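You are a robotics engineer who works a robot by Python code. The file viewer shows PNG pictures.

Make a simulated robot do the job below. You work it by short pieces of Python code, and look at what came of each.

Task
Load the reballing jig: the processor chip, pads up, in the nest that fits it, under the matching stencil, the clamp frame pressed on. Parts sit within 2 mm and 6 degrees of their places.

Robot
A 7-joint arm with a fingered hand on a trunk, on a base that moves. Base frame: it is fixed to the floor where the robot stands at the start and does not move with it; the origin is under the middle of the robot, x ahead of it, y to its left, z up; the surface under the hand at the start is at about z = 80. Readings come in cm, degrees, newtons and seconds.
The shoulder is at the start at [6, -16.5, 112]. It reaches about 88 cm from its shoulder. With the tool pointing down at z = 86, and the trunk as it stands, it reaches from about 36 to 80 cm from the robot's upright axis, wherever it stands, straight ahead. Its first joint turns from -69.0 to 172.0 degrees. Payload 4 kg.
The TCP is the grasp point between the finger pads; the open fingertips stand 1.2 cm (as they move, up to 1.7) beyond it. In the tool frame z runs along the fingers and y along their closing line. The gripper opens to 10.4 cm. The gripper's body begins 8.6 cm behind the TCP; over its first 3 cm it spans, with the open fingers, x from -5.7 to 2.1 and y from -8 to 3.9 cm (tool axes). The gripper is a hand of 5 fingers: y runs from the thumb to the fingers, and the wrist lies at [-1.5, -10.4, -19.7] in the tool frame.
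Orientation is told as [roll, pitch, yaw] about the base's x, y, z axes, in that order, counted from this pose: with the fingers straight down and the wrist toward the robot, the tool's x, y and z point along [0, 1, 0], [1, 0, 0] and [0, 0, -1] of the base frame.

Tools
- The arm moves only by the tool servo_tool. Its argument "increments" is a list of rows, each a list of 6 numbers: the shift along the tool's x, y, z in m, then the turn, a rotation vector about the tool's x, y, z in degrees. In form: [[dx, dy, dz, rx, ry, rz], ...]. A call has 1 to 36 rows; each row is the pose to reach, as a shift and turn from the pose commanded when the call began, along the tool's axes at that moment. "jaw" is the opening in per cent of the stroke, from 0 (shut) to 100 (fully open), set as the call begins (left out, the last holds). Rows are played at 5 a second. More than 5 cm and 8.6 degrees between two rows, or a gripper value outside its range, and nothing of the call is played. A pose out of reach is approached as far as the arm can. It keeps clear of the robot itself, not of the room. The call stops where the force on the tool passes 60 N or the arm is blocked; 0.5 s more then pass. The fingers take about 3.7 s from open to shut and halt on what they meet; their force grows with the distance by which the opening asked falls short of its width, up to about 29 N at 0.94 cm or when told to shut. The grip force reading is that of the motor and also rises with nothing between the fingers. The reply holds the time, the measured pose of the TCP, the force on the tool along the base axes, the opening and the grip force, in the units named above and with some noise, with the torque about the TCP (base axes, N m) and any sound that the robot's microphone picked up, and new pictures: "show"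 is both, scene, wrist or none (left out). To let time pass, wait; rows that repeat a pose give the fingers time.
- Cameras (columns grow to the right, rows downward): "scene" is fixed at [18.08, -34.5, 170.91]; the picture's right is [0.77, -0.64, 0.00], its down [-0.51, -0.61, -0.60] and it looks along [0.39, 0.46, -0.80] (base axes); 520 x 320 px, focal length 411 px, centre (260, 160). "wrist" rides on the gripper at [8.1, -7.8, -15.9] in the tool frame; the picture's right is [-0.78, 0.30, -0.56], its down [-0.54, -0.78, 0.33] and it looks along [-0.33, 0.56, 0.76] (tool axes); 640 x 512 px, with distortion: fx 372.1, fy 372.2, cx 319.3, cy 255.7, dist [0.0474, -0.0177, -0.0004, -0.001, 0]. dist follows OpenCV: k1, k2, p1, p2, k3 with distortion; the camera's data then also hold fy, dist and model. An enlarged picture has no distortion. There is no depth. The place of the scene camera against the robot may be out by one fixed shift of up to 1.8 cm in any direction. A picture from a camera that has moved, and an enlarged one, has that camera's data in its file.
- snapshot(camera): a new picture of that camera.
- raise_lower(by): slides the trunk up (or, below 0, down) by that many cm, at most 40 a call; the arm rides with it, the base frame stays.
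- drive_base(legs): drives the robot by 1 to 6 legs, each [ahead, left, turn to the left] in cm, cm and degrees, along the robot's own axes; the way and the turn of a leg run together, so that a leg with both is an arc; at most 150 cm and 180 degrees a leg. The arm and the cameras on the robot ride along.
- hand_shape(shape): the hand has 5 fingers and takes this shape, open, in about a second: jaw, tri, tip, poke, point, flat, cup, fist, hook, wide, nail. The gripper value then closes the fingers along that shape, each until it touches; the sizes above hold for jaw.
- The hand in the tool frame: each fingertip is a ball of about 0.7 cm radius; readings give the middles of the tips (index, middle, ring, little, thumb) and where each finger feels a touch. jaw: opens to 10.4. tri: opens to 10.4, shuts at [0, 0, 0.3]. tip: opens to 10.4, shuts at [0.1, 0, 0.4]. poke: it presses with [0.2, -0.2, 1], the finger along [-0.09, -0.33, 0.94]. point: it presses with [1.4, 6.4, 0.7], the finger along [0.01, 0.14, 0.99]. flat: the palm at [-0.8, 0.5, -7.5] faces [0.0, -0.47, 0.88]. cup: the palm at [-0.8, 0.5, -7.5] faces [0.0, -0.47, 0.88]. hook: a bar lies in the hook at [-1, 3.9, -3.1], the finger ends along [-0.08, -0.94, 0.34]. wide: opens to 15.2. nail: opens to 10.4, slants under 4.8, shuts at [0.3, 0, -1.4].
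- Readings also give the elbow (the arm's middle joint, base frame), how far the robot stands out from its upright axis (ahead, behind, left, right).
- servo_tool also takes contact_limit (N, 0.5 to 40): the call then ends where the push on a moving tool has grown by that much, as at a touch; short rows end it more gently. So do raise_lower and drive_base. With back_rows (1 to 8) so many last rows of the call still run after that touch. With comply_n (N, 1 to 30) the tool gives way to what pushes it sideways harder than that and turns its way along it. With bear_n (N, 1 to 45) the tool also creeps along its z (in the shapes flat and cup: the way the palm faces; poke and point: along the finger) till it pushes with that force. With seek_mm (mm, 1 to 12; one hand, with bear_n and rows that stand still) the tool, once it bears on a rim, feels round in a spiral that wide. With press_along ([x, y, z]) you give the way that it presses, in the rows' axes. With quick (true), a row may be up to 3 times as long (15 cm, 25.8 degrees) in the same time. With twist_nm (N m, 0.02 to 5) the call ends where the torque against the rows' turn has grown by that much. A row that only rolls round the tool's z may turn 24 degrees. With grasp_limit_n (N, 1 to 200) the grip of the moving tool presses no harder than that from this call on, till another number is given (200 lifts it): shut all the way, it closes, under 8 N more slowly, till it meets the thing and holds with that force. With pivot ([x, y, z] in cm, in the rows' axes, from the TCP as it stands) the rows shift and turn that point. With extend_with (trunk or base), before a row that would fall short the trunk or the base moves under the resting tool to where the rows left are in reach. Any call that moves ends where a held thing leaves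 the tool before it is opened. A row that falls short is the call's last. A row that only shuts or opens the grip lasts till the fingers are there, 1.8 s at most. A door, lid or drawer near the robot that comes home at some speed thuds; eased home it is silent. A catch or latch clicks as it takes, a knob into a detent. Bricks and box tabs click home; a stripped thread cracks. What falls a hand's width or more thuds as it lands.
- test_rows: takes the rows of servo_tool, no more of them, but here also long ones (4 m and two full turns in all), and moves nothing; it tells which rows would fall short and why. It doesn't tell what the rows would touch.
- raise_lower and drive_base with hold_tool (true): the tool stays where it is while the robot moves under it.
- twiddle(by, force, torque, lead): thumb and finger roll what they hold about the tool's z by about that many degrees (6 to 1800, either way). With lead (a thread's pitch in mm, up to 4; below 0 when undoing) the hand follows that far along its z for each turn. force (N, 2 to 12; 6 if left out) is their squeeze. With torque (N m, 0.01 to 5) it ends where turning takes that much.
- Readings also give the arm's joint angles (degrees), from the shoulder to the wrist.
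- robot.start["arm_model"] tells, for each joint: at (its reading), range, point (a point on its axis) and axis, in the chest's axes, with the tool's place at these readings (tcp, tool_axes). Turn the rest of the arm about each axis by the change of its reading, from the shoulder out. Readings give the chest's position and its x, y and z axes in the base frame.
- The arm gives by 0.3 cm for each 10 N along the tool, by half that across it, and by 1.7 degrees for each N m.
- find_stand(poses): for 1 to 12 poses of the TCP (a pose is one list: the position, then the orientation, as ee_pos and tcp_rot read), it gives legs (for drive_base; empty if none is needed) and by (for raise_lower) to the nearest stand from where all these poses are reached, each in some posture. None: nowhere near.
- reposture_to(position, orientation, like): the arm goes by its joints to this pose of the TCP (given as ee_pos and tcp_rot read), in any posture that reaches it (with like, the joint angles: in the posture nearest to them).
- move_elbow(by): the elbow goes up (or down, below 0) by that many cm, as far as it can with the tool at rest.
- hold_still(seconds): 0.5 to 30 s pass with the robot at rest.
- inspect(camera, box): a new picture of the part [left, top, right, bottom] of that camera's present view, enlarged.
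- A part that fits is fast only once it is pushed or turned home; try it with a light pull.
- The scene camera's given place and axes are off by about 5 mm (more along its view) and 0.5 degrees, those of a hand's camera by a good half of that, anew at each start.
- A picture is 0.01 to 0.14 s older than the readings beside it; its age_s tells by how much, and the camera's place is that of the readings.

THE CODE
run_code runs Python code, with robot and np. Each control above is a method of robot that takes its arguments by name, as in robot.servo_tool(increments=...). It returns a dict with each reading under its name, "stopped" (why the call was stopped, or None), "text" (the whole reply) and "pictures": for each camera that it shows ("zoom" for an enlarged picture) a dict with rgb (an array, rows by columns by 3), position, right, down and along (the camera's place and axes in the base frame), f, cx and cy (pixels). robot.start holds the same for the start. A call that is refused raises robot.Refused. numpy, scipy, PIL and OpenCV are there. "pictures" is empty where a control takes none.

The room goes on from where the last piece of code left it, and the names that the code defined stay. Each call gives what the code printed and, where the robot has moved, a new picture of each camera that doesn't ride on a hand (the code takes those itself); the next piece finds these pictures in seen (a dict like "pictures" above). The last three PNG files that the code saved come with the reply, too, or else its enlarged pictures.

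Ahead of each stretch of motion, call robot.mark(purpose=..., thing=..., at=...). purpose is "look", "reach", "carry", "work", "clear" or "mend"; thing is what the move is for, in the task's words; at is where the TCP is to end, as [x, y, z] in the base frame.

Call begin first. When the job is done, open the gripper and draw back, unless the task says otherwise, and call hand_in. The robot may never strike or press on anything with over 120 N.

Request:
begin()

```text
The code runs in /workdir/runs/start0.
time_s: 0.0
ee_pos: [50.71, -12.46, 104.27]
tcp_rot: [0.2, 0.1, 0.0]
contact_force: [0.3, 0.0, 0.5]
torque: [0.01, 0.02, 0.02]
gripper_width: 10.39
grasp_force: 0.1
shape: jaw
fingertips: [[0.57, 5.8, 0.34], [-1.17, 5.91, 0.43], [-2.77, 5.94, 0.08], [-4.3, 5.65, -1.8], [0.05, -5.9, 0.2]]
joint angles: [94.3, 51.6, -71.8, 120.7, 68.8, -93.0, 65.3]
elbow: [28.67, -42.01, 114.18]
trunk travel left (down, up): [-61.5, 29.5]
robot x, y, heading: [0.05, 0.38, -0.3]
stands out: [58.3, 24.0, 24.0, 49.4]
chest position: [0.34, -0.29, 112.07]
chest axes: [[1.0, 0.0, -0.0024], [0.0, 1.0, 0.0027], [0.0024, -0.0027, 1.0]]
at 0 s; pictures: scene
```

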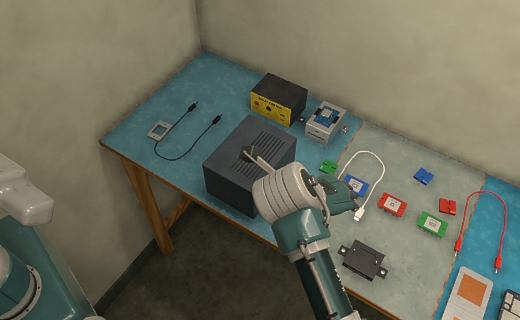

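```python
from PIL import Image
import cv2
print(robot.start.keys())
print(robot.start["arm_model"])
def save(p,name,s=1):
    im=Image.fromarray(p['rgb'].astype('uint8'))
    if s!=1: im=im.resize((int(im.width*s),int(im.height*s)),Image.LANCZOS)
    im.save(name)
r=robot.snapshot(camera='wrist'); w0=r['pictures']['wrist']; save(w0,'w0.png',1.5)
print({k:v for k,v in w0.items() if k!='rgb'})
r=robot.inspect(camera='scene',box=[300,140,480,290]); z=r['pictures']['zoom']; save(z,'z0.png')
print(z['rgb'].shape,{k:v for k,v in z.items() if k!='rgb'})
r=robot.snapshot(camera='scene'); s0=r['pictures']['scene']; save(s0,'s0.png',2.5)
print({k:v for k,v in s0.items() if k!='rgb'})
```

```text
dict_keys(['stopped', 'text', 'time_s', 'ee_pos', 'tcp_rot', 'contact_force', 'torque', 'gripper_width', 'grasp_force', 'shape', 'fingertips', 'joint angles', 'elbow', 'trunk travel left (down, up)', 'robot x, y, heading', 'stands out', 'chest position', 'chest axes', 'pictures', 'arm_model'])
{'at': [94.31, 51.56, -71.83, 120.66, 68.76, -92.98, 65.32], 'range': [[-66.0, 170.0], [-23.0, 147.0], [-147.0, 147.0], [2.0, 144.0], [-164.0, 164.0], [-115.0, 115.0], [-172.0, 172.0]], 'point': [[5.73, -9.2, 0.03], [5.73, -16.2, 0.05], [12.05, -24.19, 0.56], [28.24, -41.65, 2.49], [33.13, -33.09, 5.92], [39.68, -13.32, 12.23], [43.01, -13.34, 7.85]], 'axis': [[0.0, -1.0, 0.0027], [0.0775, -0.0027, -0.997], [0.6198, -0.7832, 0.0502], [-0.3171, -0.1914, 0.9289], [0.3014, 0.9083, 0.2901], [0.7232, -0.416, 0.5513], [0.6049, -0.0037, -0.7963]], 'slides': [False, False, False, False, False, False, False], 'tcp': [50.2, -11.91, -7.46], 'tool_axes': [[0.0009, 1.0, -0.0039], [1.0, -0.0009, 0.0038], [0.0038, -0.0039, -1.0]]}
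{'position': array([ 42.78,  -4.48, 120.29]), 'right': array([ 0.2944, -0.7777,  0.5555]), 'down': array([-0.7775, -0.5329, -0.334 ]), 'along': array([ 0.5558, -0.3335, -0.7614]), 'f': 372.1, 'cx': 319.3, 'cy': 255.7, 'fy': 372.2, 'dist': array([ 0.0474, -0.0177, -0.0004, -0.001 ,  0.    ]), 'model': 'radial', 'age_s': 0.053}
(320, 520, 3) {'position': array([ 18.08, -34.5 , 170.91]), 'right': array([ 0.7658, -0.6431,  0.    ]), 'down': array([-0.5133, -0.6112, -0.6024]), 'along': array([ 0.3874,  0.4613, -0.7982]), 'f': 877.0, 'cx': -17.3, 'cy': 42.7, 'age_s': 0.065}
{'position': array([ 18.08, -34.5 , 170.91]), 'right': array([ 0.7658, -0.6431,  0.    ]), 'down': array([-0.5133, -0.6112, -0.6024]), 'along': array([ 0.3874,  0.4613, -0.7982]), 'f': 411.1, 'cx': 260.0, 'cy': 160.0, 'age_s': 0.065}
at 0 s; pictures: w0.png, z0.png, s0.png
```

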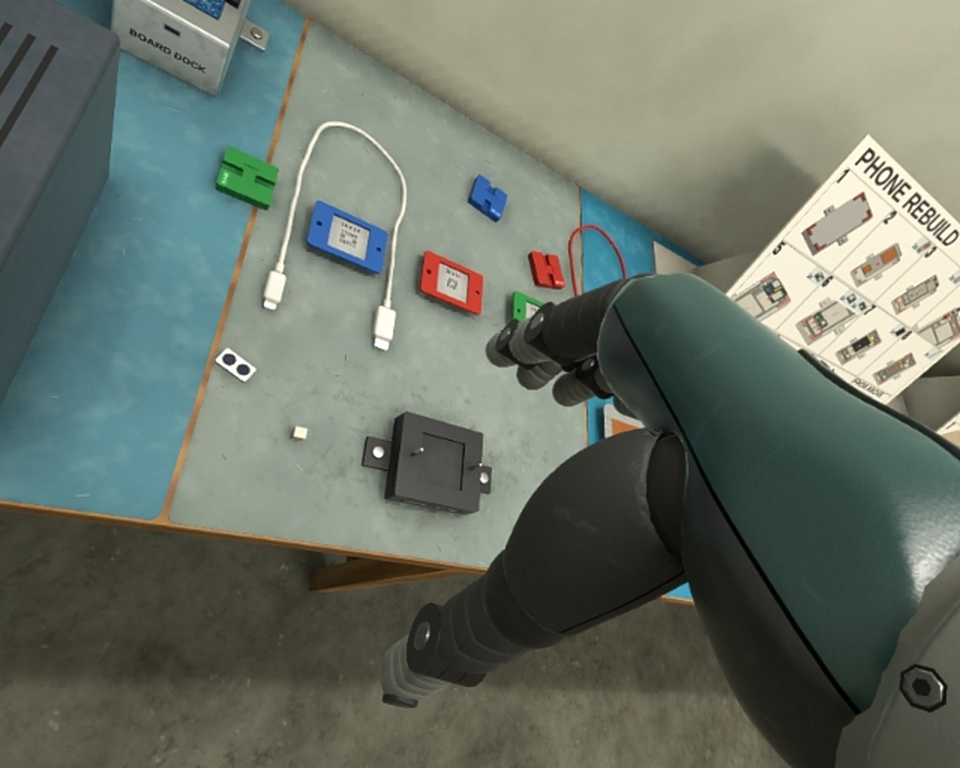

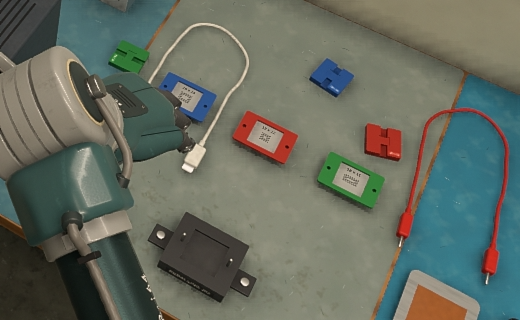

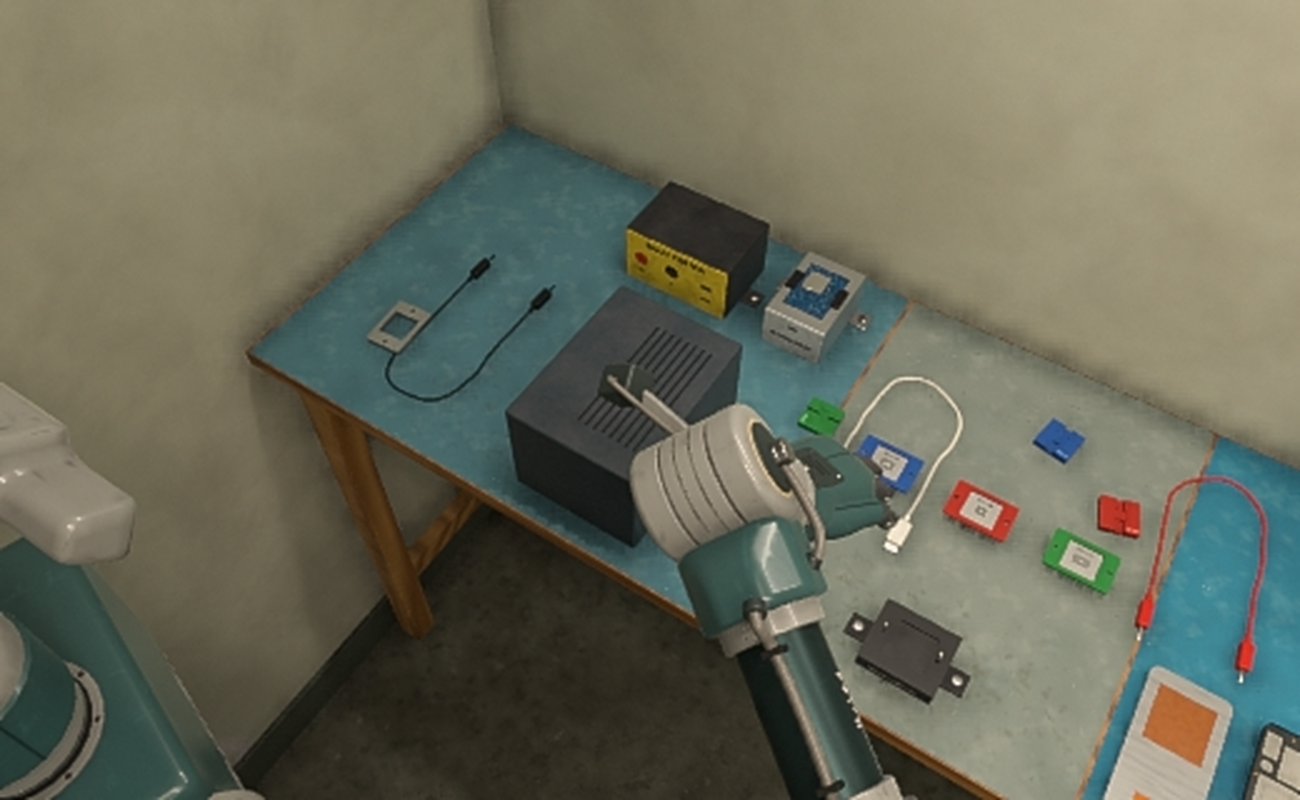

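```python
def zoom(cam,box):
    return robot.inspect(camera=cam,box=[int(b) for b in box])['pictures']['zoom']
def zc(cam,u,v,w):
    h=w*(320/520 if cam=='scene' else 512/640)
    return zoom(cam,[round(u-w/2),round(v-h/2),round(u+w/2),round(v+h/2)])
def sheet(ps,name,cols=2,s=1):
    ims=[Image.fromarray(p['rgb'].astype('uint8')) if isinstance(p,dict) else Image.fromarray(p) for p in ps]
    ims=[i.resize((int(i.width*s),int(i.height*s)),Image.LANCZOS) for i in ims]
    W=max(i.width for i in ims);H=max(i.height for i in ims)
    rows=(len(ims)+cols-1)//cols
    S=Image.new('RGB',(W*cols,H*rows))
    for k,i in enumerate(ims): S.paste(i,((k%cols)*W,(k//cols)*H))
    S.save(name); print(name,W,H)
Z={}
for n,(u,v,w) in dict(chip=(200,288,80),two=(157,243,80),jig=(287,308,110),ng=(165,119,80),nb=(325,132,80),nr=(365,180,80),sb=(231,158,80),sr=(301,188,80)).items():
    Z['w_'+n]=zc('wrist',u,v,w)
sheet([Z['w_'+n] for n in ['chip','two','jig','ng']],'a.png')
sheet([Z['w_'+n] for n in ['nb','nr','sb','sr']],'b.png')
for n,(u,v,w) in dict(frame=(160,130,70),dock=(326,122,80),jig=(363,260,80),ng=(329,166,60),nb=(423,176,60),nr=(447,206,60),sg=(432,224,60),sr=(393,204,60)).items():
    Z['s_'+n]=zc('scene',u,v,w)
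sheet([Z['s_'+n] for n in ['frame','dock','jig','ng','nb','nr','sg','sr']],'c.png')
```

```text
a.png 640 512
b.png 640 512
c.png 520 320
at 0 s; pictures: a.png, b.png, c.png
```

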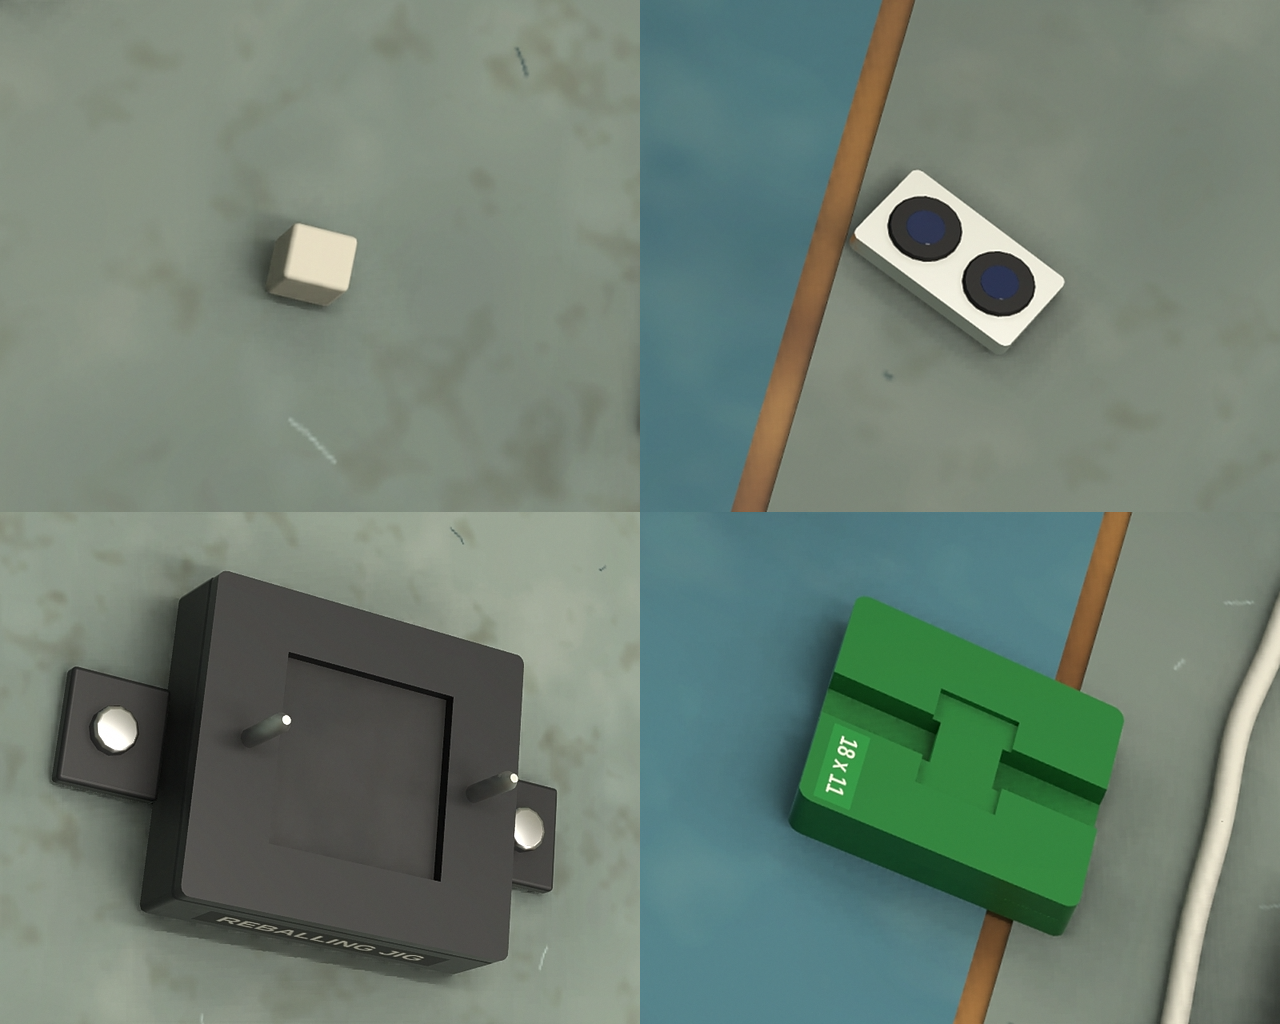

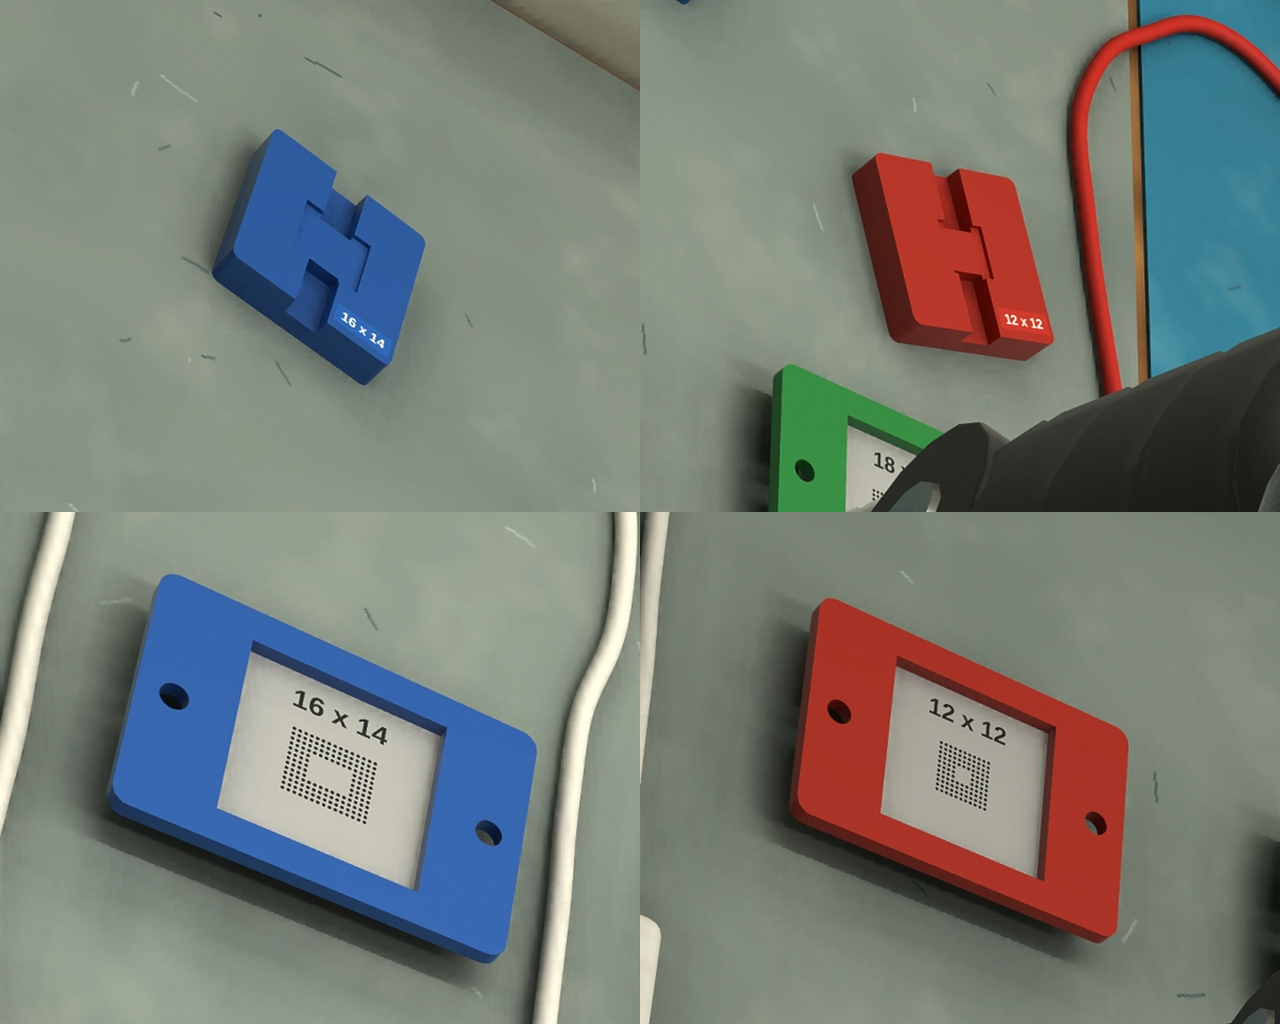

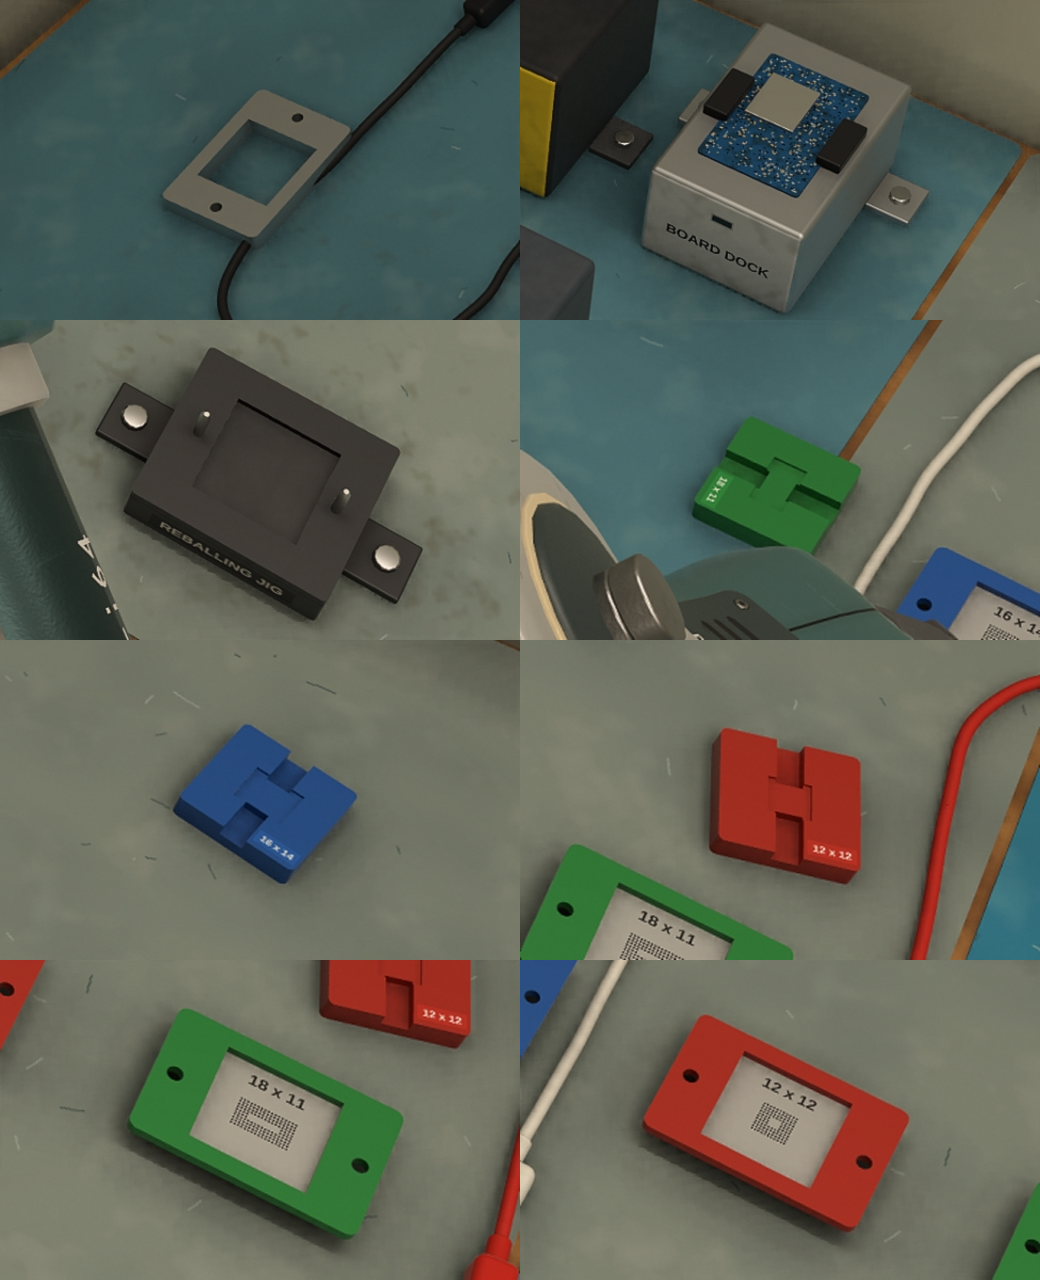

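```python
ps=[zc('scene',u,v,130) for (u,v) in [(150,130),(210,85),(200,165),(280,95),(370,150),(450,200),(455,280),(390,280)]]
sheet(ps,'a.png')
ps=[zc('wrist',u,v,200) for (u,v) in [(100,80),(100,280),(420,200),(540,180)]]
sheet(ps,'b.png')
```

```text
a.png 520 320
b.png 640 512
at 0 s; pictures: a.png, b.png
```

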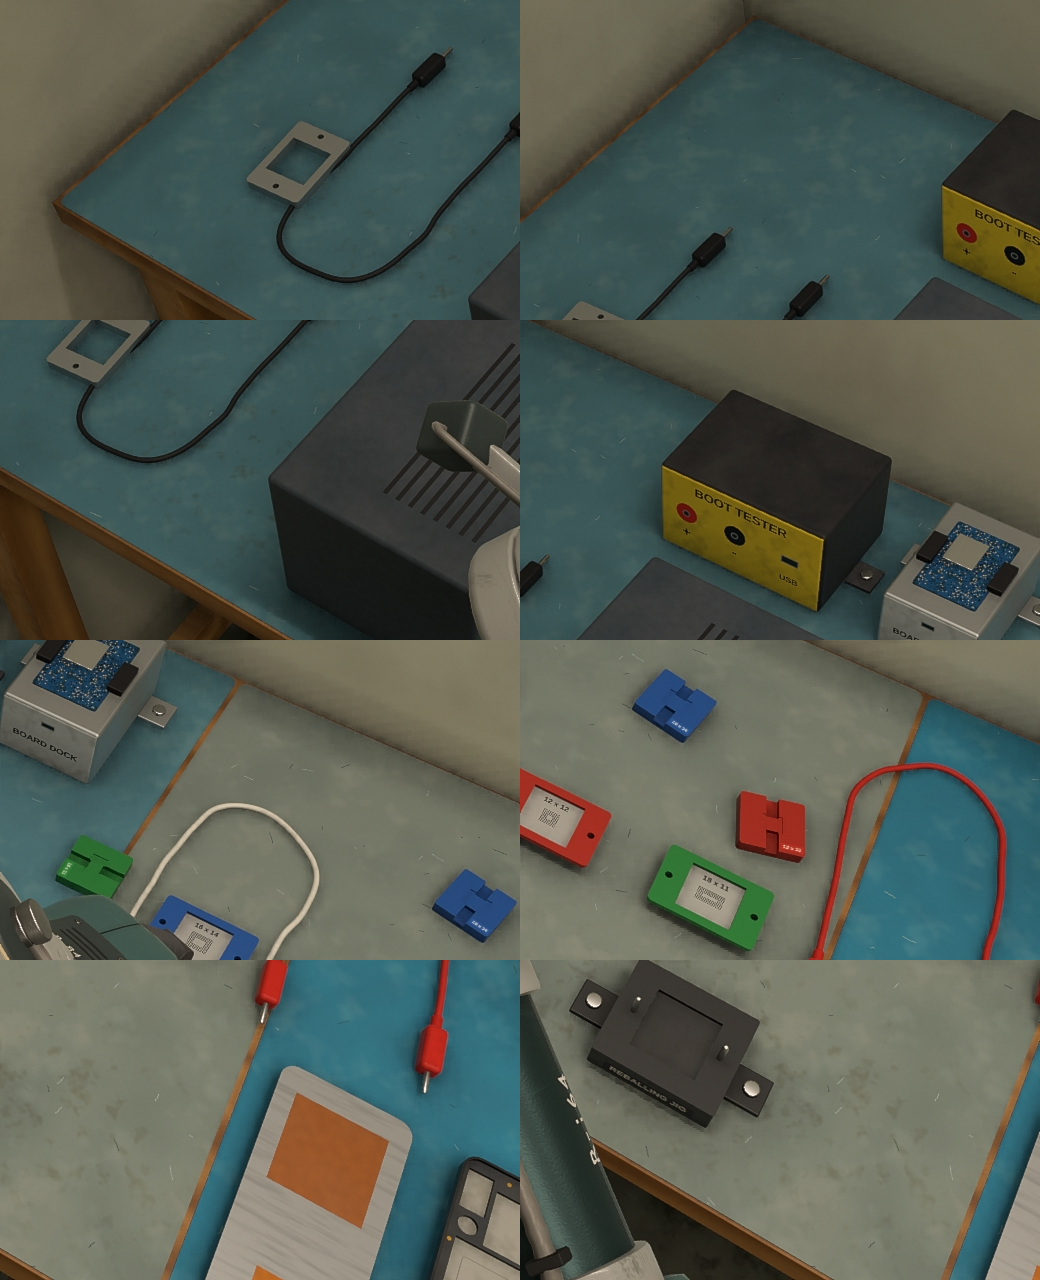

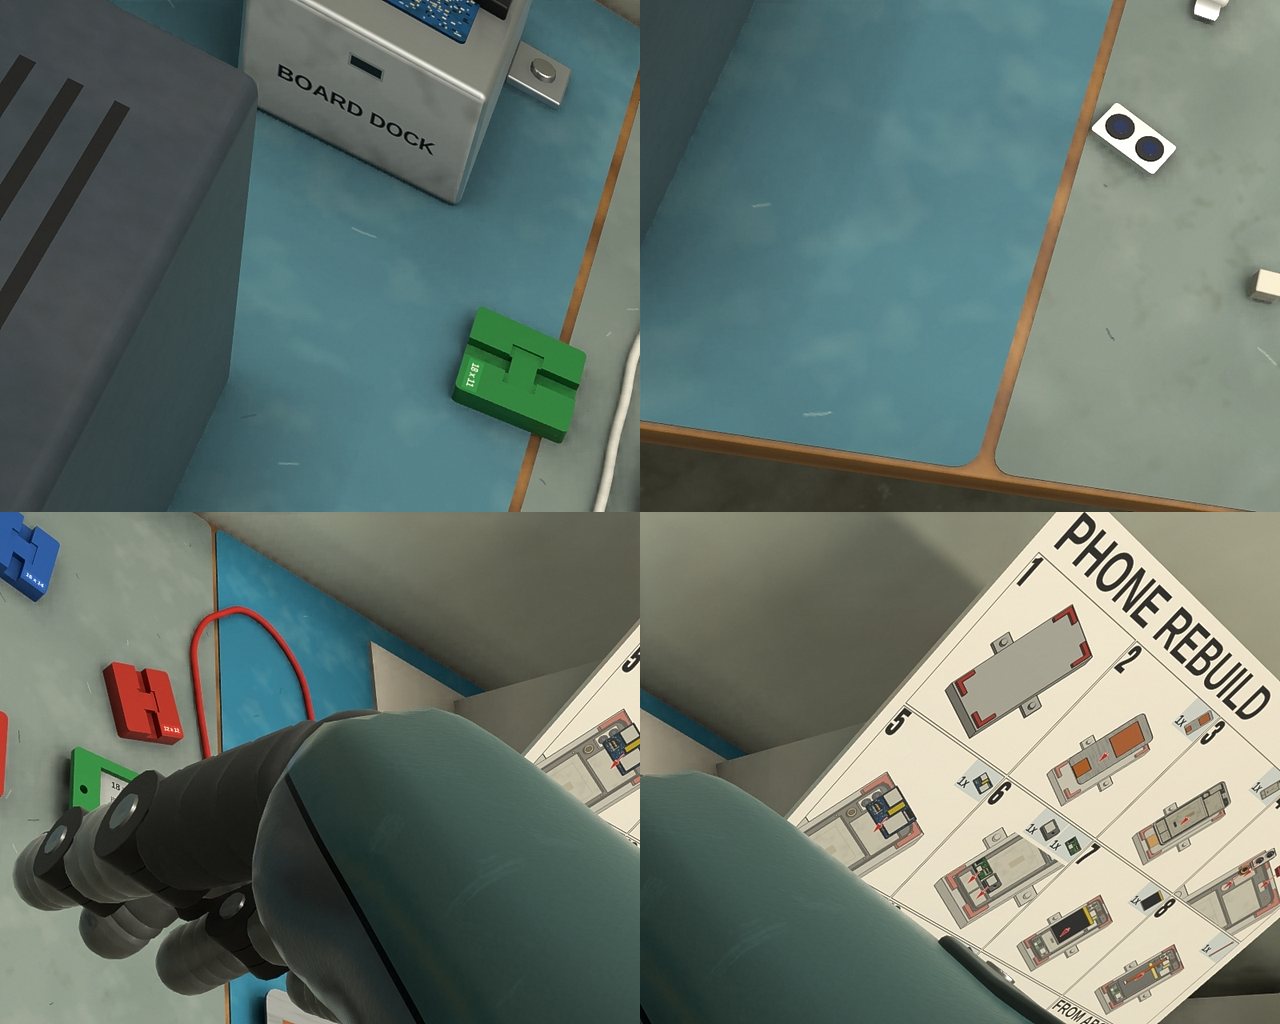

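```python
from scipy.spatial.transform import Rotation as Rot
def proj(p,P):
    P=np.asarray(P,float); d=P-p['position']
    x=d@p['right']; y=d@p['down']; zz=d@p['along']
    x=x/zz;y=y/zz
    if p.get('dist') is not None:
        k1,k2,p1,p2,k3=p['dist']; r2=x*x+y*y; k=1+k1*r2+k2*r2*r2
        x,y=x*k+2*p1*x*y+p2*(r2+2*x*x), y*k+p1*(r2+2*y*y)+2*p2*x*y
        x=np.where(r2>2.2,1e3,x)
    x=np.where(zz>0,x,1e3)
    return np.stack([p['f']*x+p['cx'],p.get('fy',p['f'])*y+p['cy']],-1)
def ray(p,u,v):
    if p.get('dist') is not None:
        K=np.array([[p['f'],0,p['cx']],[0,p.get('fy',p['f']),p['cy']],[0,0,1]])
        x,y=cv2.undistortPoints(np.array([[[u,v]]],float),K,np.array(p['dist']))[0,0]
    else:
        x=(u-p['cx'])/p['f']; y=(v-p['cy'])/p.get('fy',p['f'])
    d=x*p['right']+y*p['down']+p['along']
    return d/np.linalg.norm(d)
def hit(p,u,v,z):
    d=ray(p,u,v); return p['position']+d*(z-p['position'][2])/d[2]
def tri(obs):
    A=np.zeros((3,3));b=np.zeros(3)
    for p,u,v in obs:
        d=ray(p,u,v);M=np.eye(3)-np.outer(d,d);A+=M;b+=M@p['position']
    X=np.linalg.solve(A,b)
    return X,[float(np.linalg.norm(np.cross(X-p['position'],ray(p,u,v)))) for p,u,v in obs]
def ortho(p,x0,x1,y0,y1,z,ppc,grid=10):
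    ys=np.arange(y1,y0,-1/ppc); xs=np.arange(x1,x0,-1/ppc)
    Y,X=np.meshgrid(ys,xs)
    uv=proj(p,np.stack([X,Y,np.full_like(X,z)],-1)).astype('float32')
    im=cv2.remap(np.ascontiguousarray(p['rgb'].astype('uint8')),uv[...,0]-0.5,uv[...,1]-0.5,cv2.INTER_CUBIC)
    if grid:
        for x in np.arange(np.ceil(x0/grid)*grid,x1,grid):
            r_=int(round((x1-x)*ppc)); cv2.line(im,(0,r_),(12,r_),(255,255,0),1); cv2.putText(im,'%g'%x,(14,r_+4),0,0.4,(255,255,0))
            for y in np.arange(np.ceil(y0/grid)*grid,y1,grid):
                cv2.circle(im,(int(round((y1-y)*ppc)),r_),1,(255,255,0),-1)
        for y in np.arange(np.ceil(y0/grid)*grid,y1,grid):
            c=int(round((y1-y)*ppc)); cv2.line(im,(c,0),(c,12),(255,255,0),1); cv2.putText(im,'%g'%y,(c-8,24),0,0.4,(255,255,0))
    return im
np.set_printoptions(precision=3,suppress=True)
sheet([ortho(s0,30,110,-90,80,80,8),ortho(w0,30,110,-90,80,80,8)],'a.png',cols=1)
print('pinL',tri([(Z['w_jig'],287,719-512),(Z['s_jig'],206,413-320)]))
print('pinR',tri([(Z['w_jig'],514,777-512),(Z['s_jig'],346,491-320)]))
print('boltL',tri([(Z['w_jig'],117,729-512),(Z['s_jig'],135,416-320)]))
print('red hole L',tri([(Z['w_sr'],839-640,711-512),(Z['s_sr'],690-520,1076-960)]))
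print('red hole R',tri([(Z['w_sr'],1096-640,823-512),(Z['s_sr'],864-520,1162-960)]))
```

```text
a.png 1360 640
pinL (array([ 60.523, -17.687,  84.457]), [0.3775072966507362, 0.37750729665075966])
pinR (array([ 62.114, -22.765,  84.364]), [0.38047098584690203, 0.38047098584691125])
boltL (array([ 59.889, -15.545,  81.507]), [0.3875377936463014, 0.3875377936463168])
red hole L (array([ 76.924, -12.5  ,  82.747]), [0.3394465746684123, 0.339446574668404])
red hole R (array([ 78.607, -17.53 ,  82.569]), [0.33639490975231673, 0.3363949097523417])
at 0 s; pictures: a.png
```

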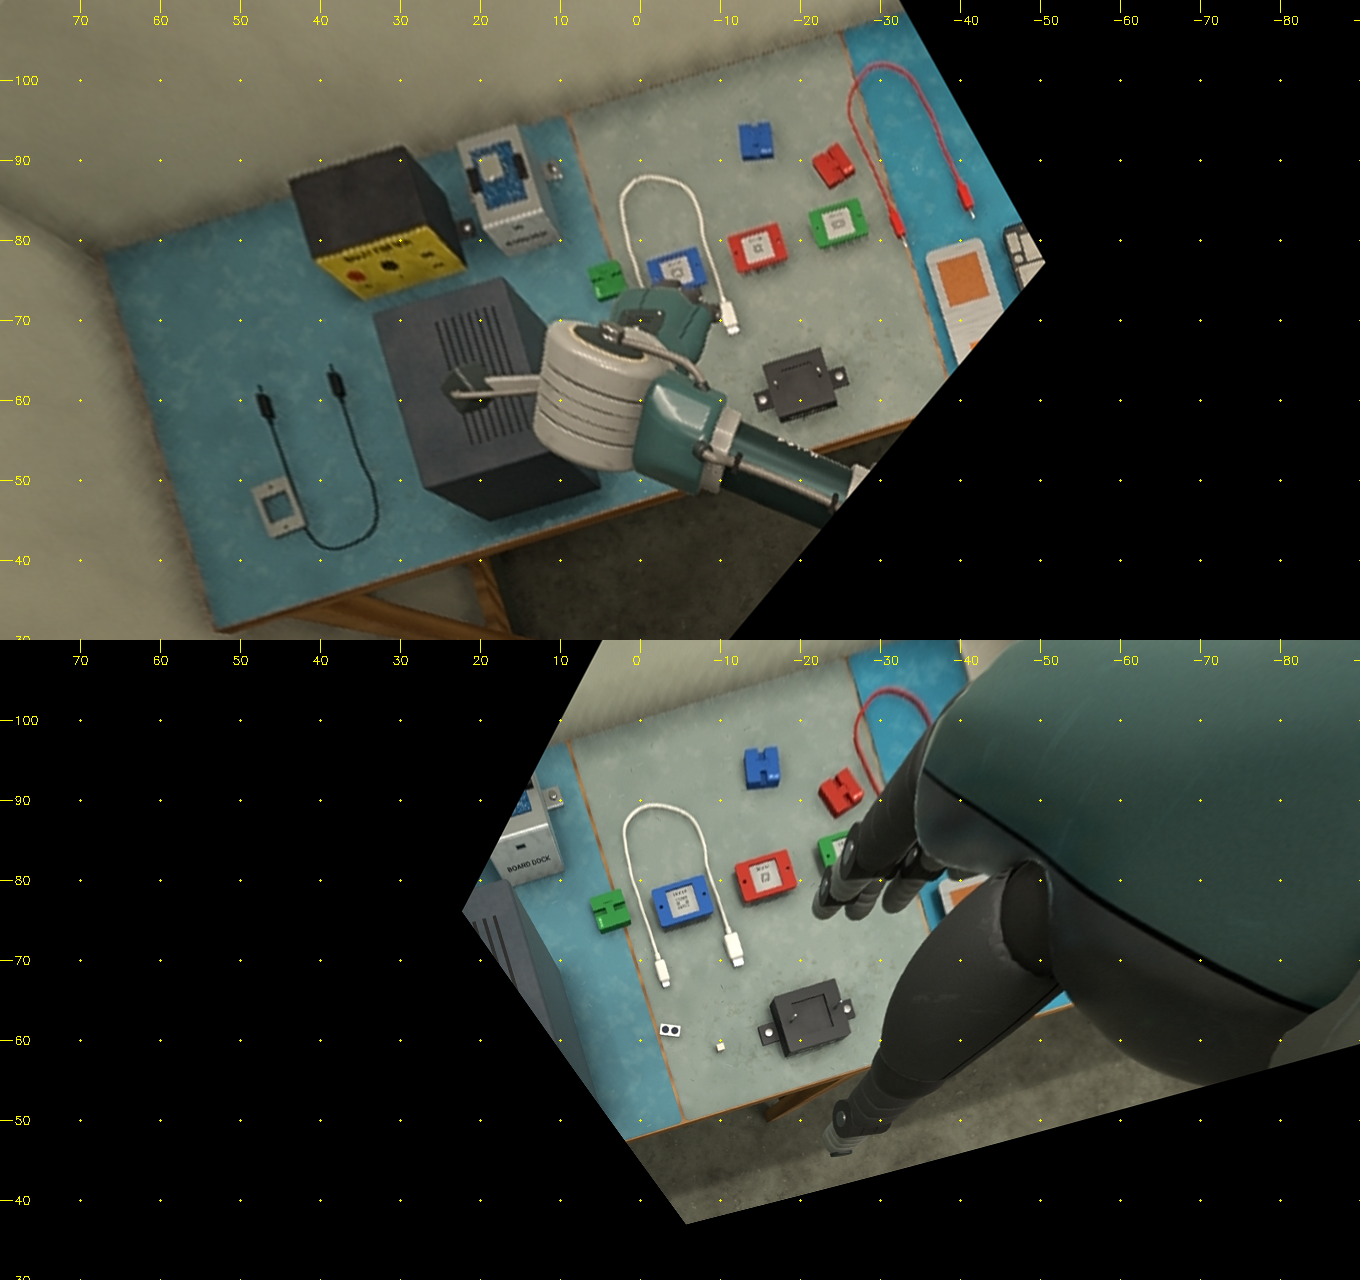

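```python
R0=np.array([[0,1,0],[1,0,0],[0,0,-1.]])
def Rm(rpy): return Rot.from_euler('xyz',rpy,degrees=True).as_matrix()@R0
def rpy(R): return Rot.from_matrix(R@R0.T).as_euler('xyz',degrees=True)
L=[robot.snapshot(camera='wrist') for i in range(10)]
print(L[0].keys()); print(L[0]['text'])
print(np.array([l['pictures']['wrist']['position'] for l in L]))
print(np.array([l['pictures']['wrist']['along'] for l in L]))
print([ (k,Z[k]['position']) for k in Z if k[0]=='w'])
CMD=dict(p=np.array([50.7,-12.5,104.3]),R=Rm([0,0,0]))
def torows(poses):
    rows=[]
    for p,R in poses:
        d=CMD['R'].T@(np.asarray(p)-CMD['p'])/100
        rv=Rot.from_matrix(CMD['R'].T@R).as_rotvec(degrees=True)
        rows.append([float(x) for x in list(d)+list(rv)])
    return rows
print(robot.test_rows(increments=torows([([50,22,104],Rm([0,0,16.5]))]))['text'])
print(robot.test_rows(increments=torows([([50,22,104],Rm([0,0,60])),([46,45,90],Rm([0,0,106])),([46,45,81.5],Rm([0,0,106]))]))['text'])
print(robot.test_rows(increments=torows([([92,-14,90],Rm([0,0,3])),([92,-14,81.5],Rm([0,0,3]))]))['text'])
```

```text
dict_keys(['stopped', 'text', 'taken', 'pictures'])
taken
[[ 42.78  -4.48 120.29]
 [ 42.78  -4.48 120.29]
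 [ 42.78  -4.48 120.29]
 [ 42.78  -4.48 120.29]
 [ 42.78  -4.48 120.29]
 [ 42.78  -4.48 120.29]
 [ 42.78  -4.48 120.29]
 [ 42.78  -4.48 120.29]
 [ 42.78  -4.48 120.29]
 [ 42.78  -4.48 120.29]]
[[ 0.556 -0.334 -0.761]
 [ 0.556 -0.334 -0.761]
 [ 0.556 -0.334 -0.761]
 [ 0.556 -0.334 -0.761]
 [ 0.556 -0.334 -0.761]
 [ 0.556 -0.334 -0.761]
 [ 0.556 -0.334 -0.761]
 [ 0.556 -0.334 -0.761]
 [ 0.556 -0.334 -0.761]
 [ 0.556 -0.334 -0.761]]
[('w_chip', array([ 42.78,  -4.48, 120.29])), ('w_two', array([ 42.78,  -4.48, 120.29])), ('w_jig', array([ 42.78,  -4.48, 120.29])), ('w_ng', array([ 42.78,  -4.48, 120.29])), ('w_nb', array([ 42.78,  -4.48, 120.29])), ('w_nr', array([ 42.78,  -4.48, 120.29])), ('w_sb', array([ 42.78,  -4.48, 120.29])), ('w_sr', array([ 42.78,  -4.48, 120.29]))]
every row is in reach
fingertips at the last pose, as now bent (base frame): [[55.3, 24.4, 103.8], [55.9, 22.8, 103.7], [56.4, 21.1, 104.1], [56.6, 19.6, 106.0], [44.3, 20.5, 103.9]]
would fall short: row 2, 3 (row 2: joint 2 at its end (1 is at the shoulder); short by 7.7 cm and 13.0 degrees; no clear posture reaches the last pose from here; it does with the base 7.1 cm ahead and 7.1 to the left; with extend_with the robot looks for a place from which the rows are in reach)
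fingertips at the last pose, as now bent (base frame): [[43.8, 50.6, 81.3], [45.4, 51.1, 81.2], [47.0, 51.6, 81.6], [48.5, 51.8, 83.5], [47.6, 39.5, 81.4]]
would fall short: row 1, 2 (row 1: the arm is stretched; short by 9.9 cm and 0.0 degrees; no clear posture reaches the last pose from here; it does with the base 20.0 cm ahead and 0.0 to the left; with extend_with the robot looks for a place from which the rows are in reach)
fingertips at the last pose, as now bent (base frame): [[97.7, -13.0, 81.2], [97.8, -14.7, 81.1], [97.9, -16.4, 81.5], [97.8, -17.9, 83.4], [86.0, -14.2, 81.3]]
at 0 s; pictures: scene
```

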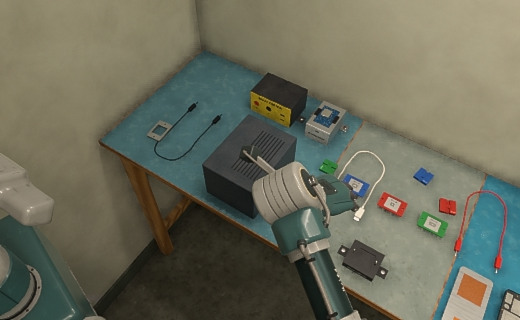

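```python
poses=[[46,45,81.5,0,0,106],[46,45,100,0,0,106],[58,28,81.5,0,0,16],[61,-20,83,0,0,16.5],[61,-20,98,0,0,16.5],[92,-14,81.5,0,0,3],[88,-24,81.5,0,0,35],[81,-24,82,0,0,16],[75,-4,82,0,0,16]]
r=robot.find_stand(poses=poses); print(r['text'])
r=robot.find_stand(poses=poses[:5]+poses[7:]); print(r['text'])
AM=robot.start['arm_model']
from scipy.optimize import least_squares
def fk(q):
    pts=np.array(AM['point'],float); ax=np.array(AM['axis'],float); 
    R=np.eye(3); t=np.zeros(3); J=[]
    for i in range(7):
        J.append(R@pts[i]+t)
        Ri=Rot.from_rotvec(ax[i]/np.linalg.norm(ax[i])*np.radians(q[i]-AM['at'][i])).as_matrix()
        t=t+R@(pts[i]-Ri@pts[i]); R=R@Ri
    return R@np.array(AM['tcp'])+t, R@np.array(AM['tool_axes']).T, np.array(J)
lo=np.array(AM['range'])[:,0];hi=np.array(AM['range'])[:,1]
def ik(p,R,base=(0,0,0),h=112.07,q0=None):
    Rb=Rot.from_euler('z',base[2],degrees=True).as_matrix()
    pl=Rb.T@(np.array(p,float)-np.array([base[0],base[1],h]))-np.array([0.34,-0.29,0]); Rl=Rb.T@R
    q0=np.array(AM['at'] if q0 is None else q0,float)
    def f(q):
        a,b,_=fk(q); return np.r_[a-pl,Rot.from_matrix(Rl.T@b).as_rotvec(degrees=True)*0.5,0.05*((q-(lo+hi)/2)/((hi-lo)/2))**3]
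    s=least_squares(f,np.clip(q0,lo+1,hi-1),bounds=(lo,hi))
    return s.x,np.linalg.norm(s.fun[:6]),(Rb@fk(s.x)[2].T).T+np.array([base[0],base[1],h])
for base in [(12,12,16.5),(12,14,22)]:
    print(base)
    for P in poses+[[75,4,81,0,0,-75],[75,4,81,0,0,105],[58,28,81.5,0,0,100]]:
        q,e,J=ik(P[:3],Rm(P[3:]),base); print(P,q.round(0),round(e,2),J[3].round(0))
```

```text
legs: [[30.0, 15.0, 0.0]]
by: 0.0
legs: [[22.5, 7.5, 0.0]]
by: 0.0
(12, 12, 16.5)
[46, 45, 81.5, 0, 0, 106] [ 66.   9. -81.  94.  72. -59.  -8.] 0.0 [53.  4. 99.]
[46, 45, 100, 0, 0, 106] [ 91.   9. -79.  96.  94. -64.  -2.] 0.0 [ 56.   5. 113.]
[58, 28, 81.5, 0, 0, 16] [ 77.  28. -96. 117.  37. -85.  94.] 0.0 [ 55.  -7. 105.]
[61, -20, 83, 0, 0, 16.5] [ 34. 110. -67. 117.  73. -20.  27.] 0.0 [ 27. -35. 121.]
[61, -20, 98, 0, 0, 16.5] [ 74. 112. -69. 119.  93. -56.  10.] 0.0 [ 21. -36. 116.]
[92, -14, 81.5, 0, 0, 3] [ 61.  49. -50.  49.  60. -53.   9.] 0.0 [ 49. -20. 102.]
[88, -24, 81.5, 0, 0, 35] [ 64.  48. -26.  21.  75. -68. -61.] 0.0 [ 50. -19. 104.]
[81, -24, 82, 0, 0, 16] [ 31.  69. -26.  70.  79. -54. -12.] 0.0 [ 39. -30. 102.]
[75, -4, 82, 0, 0, 16] [ 47.  70. -56. 102.  55. -55.  36.] 0.0 [ 41. -29. 104.]
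[75, 4, 81, 0, 0, -75] [  90.   37. -110.   83.   68.  -98.  140.] 0.0 [ 55. -12. 111.]
[75, 4, 81, 0, 0, 105] [ 63.  49. -62.  65. 108. -81. -80.] 0.0 [ 50. -19. 102.]
[58, 28, 81.5, 0, 0, 100] [ 61.  36. -70. 101.  83. -62. -27.] 0.0 [ 52. -12.  99.]
(12, 14, 22)
[46, 45, 81.5, 0, 0, 106] [ 64.  19. -79. 102.  70. -60.  -5.] 0.0 [54.  4. 98.]
[46, 45, 100, 0, 0, 106] [ 90.  19. -77. 103.  93. -65.   1.] 0.0 [ 57.   5. 113.]
[58, 28, 81.5, 0, 0, 16] [ 75.  39. -94. 123.  35. -87.  94.] 0.0 [ 56.  -7. 105.]
[61, -20, 83, 0, 0, 16.5] [ 40. 117. -79. 115.  87. -13.  12.] 0.0 [ 27. -31. 123.]
[61, -20, 98, 0, 0, 16.5] [ 85. 121. -78. 117.  94. -60.   3.] 0.0 [ 20. -33. 114.]
[92, -14, 81.5, 0, 0, 3] [ 55.  58. -46.  51.  64. -52.   7.] 0.0 [ 49. -19. 102.]
[88, -24, 81.5, 0, 0, 35] [ 63.  54. -18.  16.  72. -70. -67.] 0.0 [ 51. -17. 105.]
[81, -24, 82, 0, 0, 16] [  9.  72.  -1.  68.  80. -55. -17.] 0.0 [ 39. -27. 102.]
[75, -4, 82, 0, 0, 16] [ 33.  81. -45. 104.  59. -49.  36.] 0.0 [ 40. -28. 107.]
[75, 4, 81, 0, 0, -75] [  88.   48. -107.   89.   65. -100.  140.] 0.0 [ 55. -12. 111.]
[75, 4, 81, 0, 0, 105] [ 57.  58. -57.  68. 110. -81. -81.] 0.0 [ 49. -19. 103.]
[58, 28, 81.5, 0, 0, 100] [ 57.  46. -67. 107.  84. -61. -27.] 0.0 [ 52. -13.  99.]
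at 0 s; pictures: scene
```

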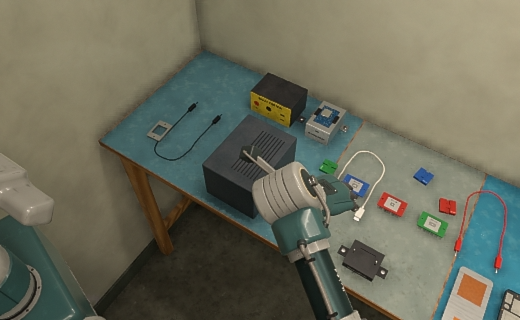

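```python
for n,(u,v,w) in dict(frame2=(160,130,48),jig2=(364,259,64)).items(): Z['s_'+n]=zc('scene',u,v,w)
robot.mark(purpose='look',thing='processor chip',at=[65,20,104])
r=robot.drive_base(legs=[[13,15,19]]); print(r['text'])
w1=robot.snapshot(camera='wrist')['pictures']['wrist']; save(w1,'w1.png',1.5)
```

```text
time_s: 2.0
ee_pos: [62.22, 21.7, 104.24]
tcp_rot: [0.1, 0.1, 18.8]
contact_force: [0.6, -0.7, 0.5]
torque: [-0.01, 0.01, 0.04]
gripper_width: 10.39
grasp_force: 0.0
shape: jaw
fingertips: [[0.57, 5.8, 0.34], [-1.17, 5.91, 0.43], [-2.77, 5.94, 0.08], [-4.3, 5.65, -1.8], [0.05, -5.9, 0.2]]
joint angles: [94.3, 51.5, -71.8, 120.6, 68.8, -93.0, 65.4]
elbow: [50.92, -13.4, 114.38]
trunk travel left (down, up): [-61.5, 29.5]
robot x, y, heading: [10.19, 16.71, 19.1]
stands out: [58.4, 24.0, 24.0, 49.3]
chest position: [10.71, 16.73, 112.15]
chest axes: [[0.9457, 0.3251, -0.0027], [-0.3251, 0.9457, 0.0023], [0.0033, -0.0013, 1.0]]
at 2 s; pictures: scene, w1.png
```

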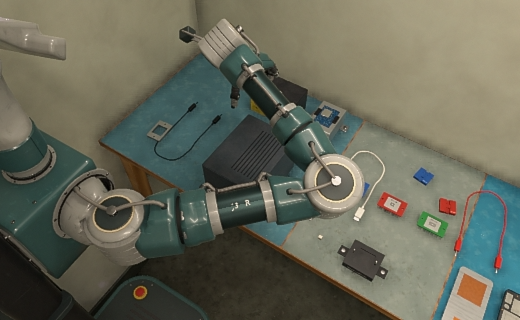

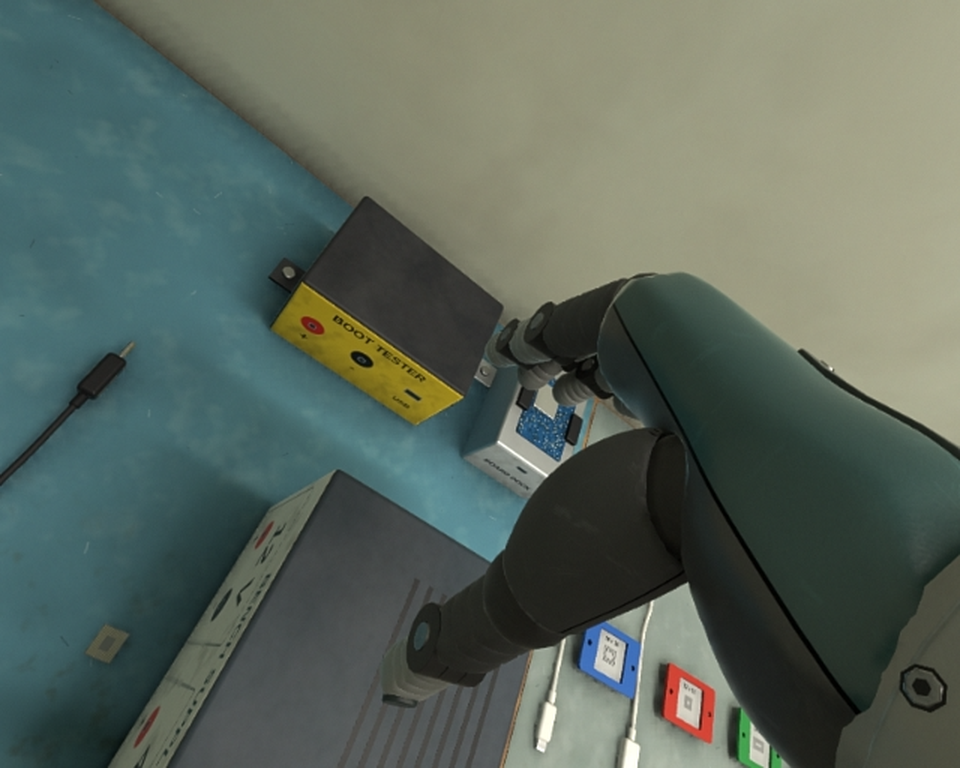

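```python
Z['w1_chip']=zc('wrist',72,429,60); Z['w1_box']=zc('wrist',130,400,260)
Z['w1_sb']=zc('wrist',407,440,80); Z['w1_sr']=zc('wrist',459,468,80)
sheet([Z['w1_chip'],Z['w1_box'],Z['w1_sb'],Z['w1_sr']],'a.png')
c=hit(w1,72,429,80.2); print(c)
Image.fromarray(ortho(Z['w1_chip'],c[0]-2,c[0]+2,c[1]-2,c[1]+2,80.2,200,grid=1)).save('b.png')
print(hit(w1,337/1.5,470/1.5,92),hit(w1,160/1.5,767/1.5,92),hit(w1,268/1.5,510/1.5,80),hit(w1,108/1.5,767/1.5,80))
```

```text
a.png 640 512
[53.223 24.756 80.2  ]
[64.351 24.163 92.   ] [51.386 20.58  92.   ] [64.018 24.278 80.   ] [49.654 19.97  80.   ]
at 2 s; pictures: a.png, b.png
```

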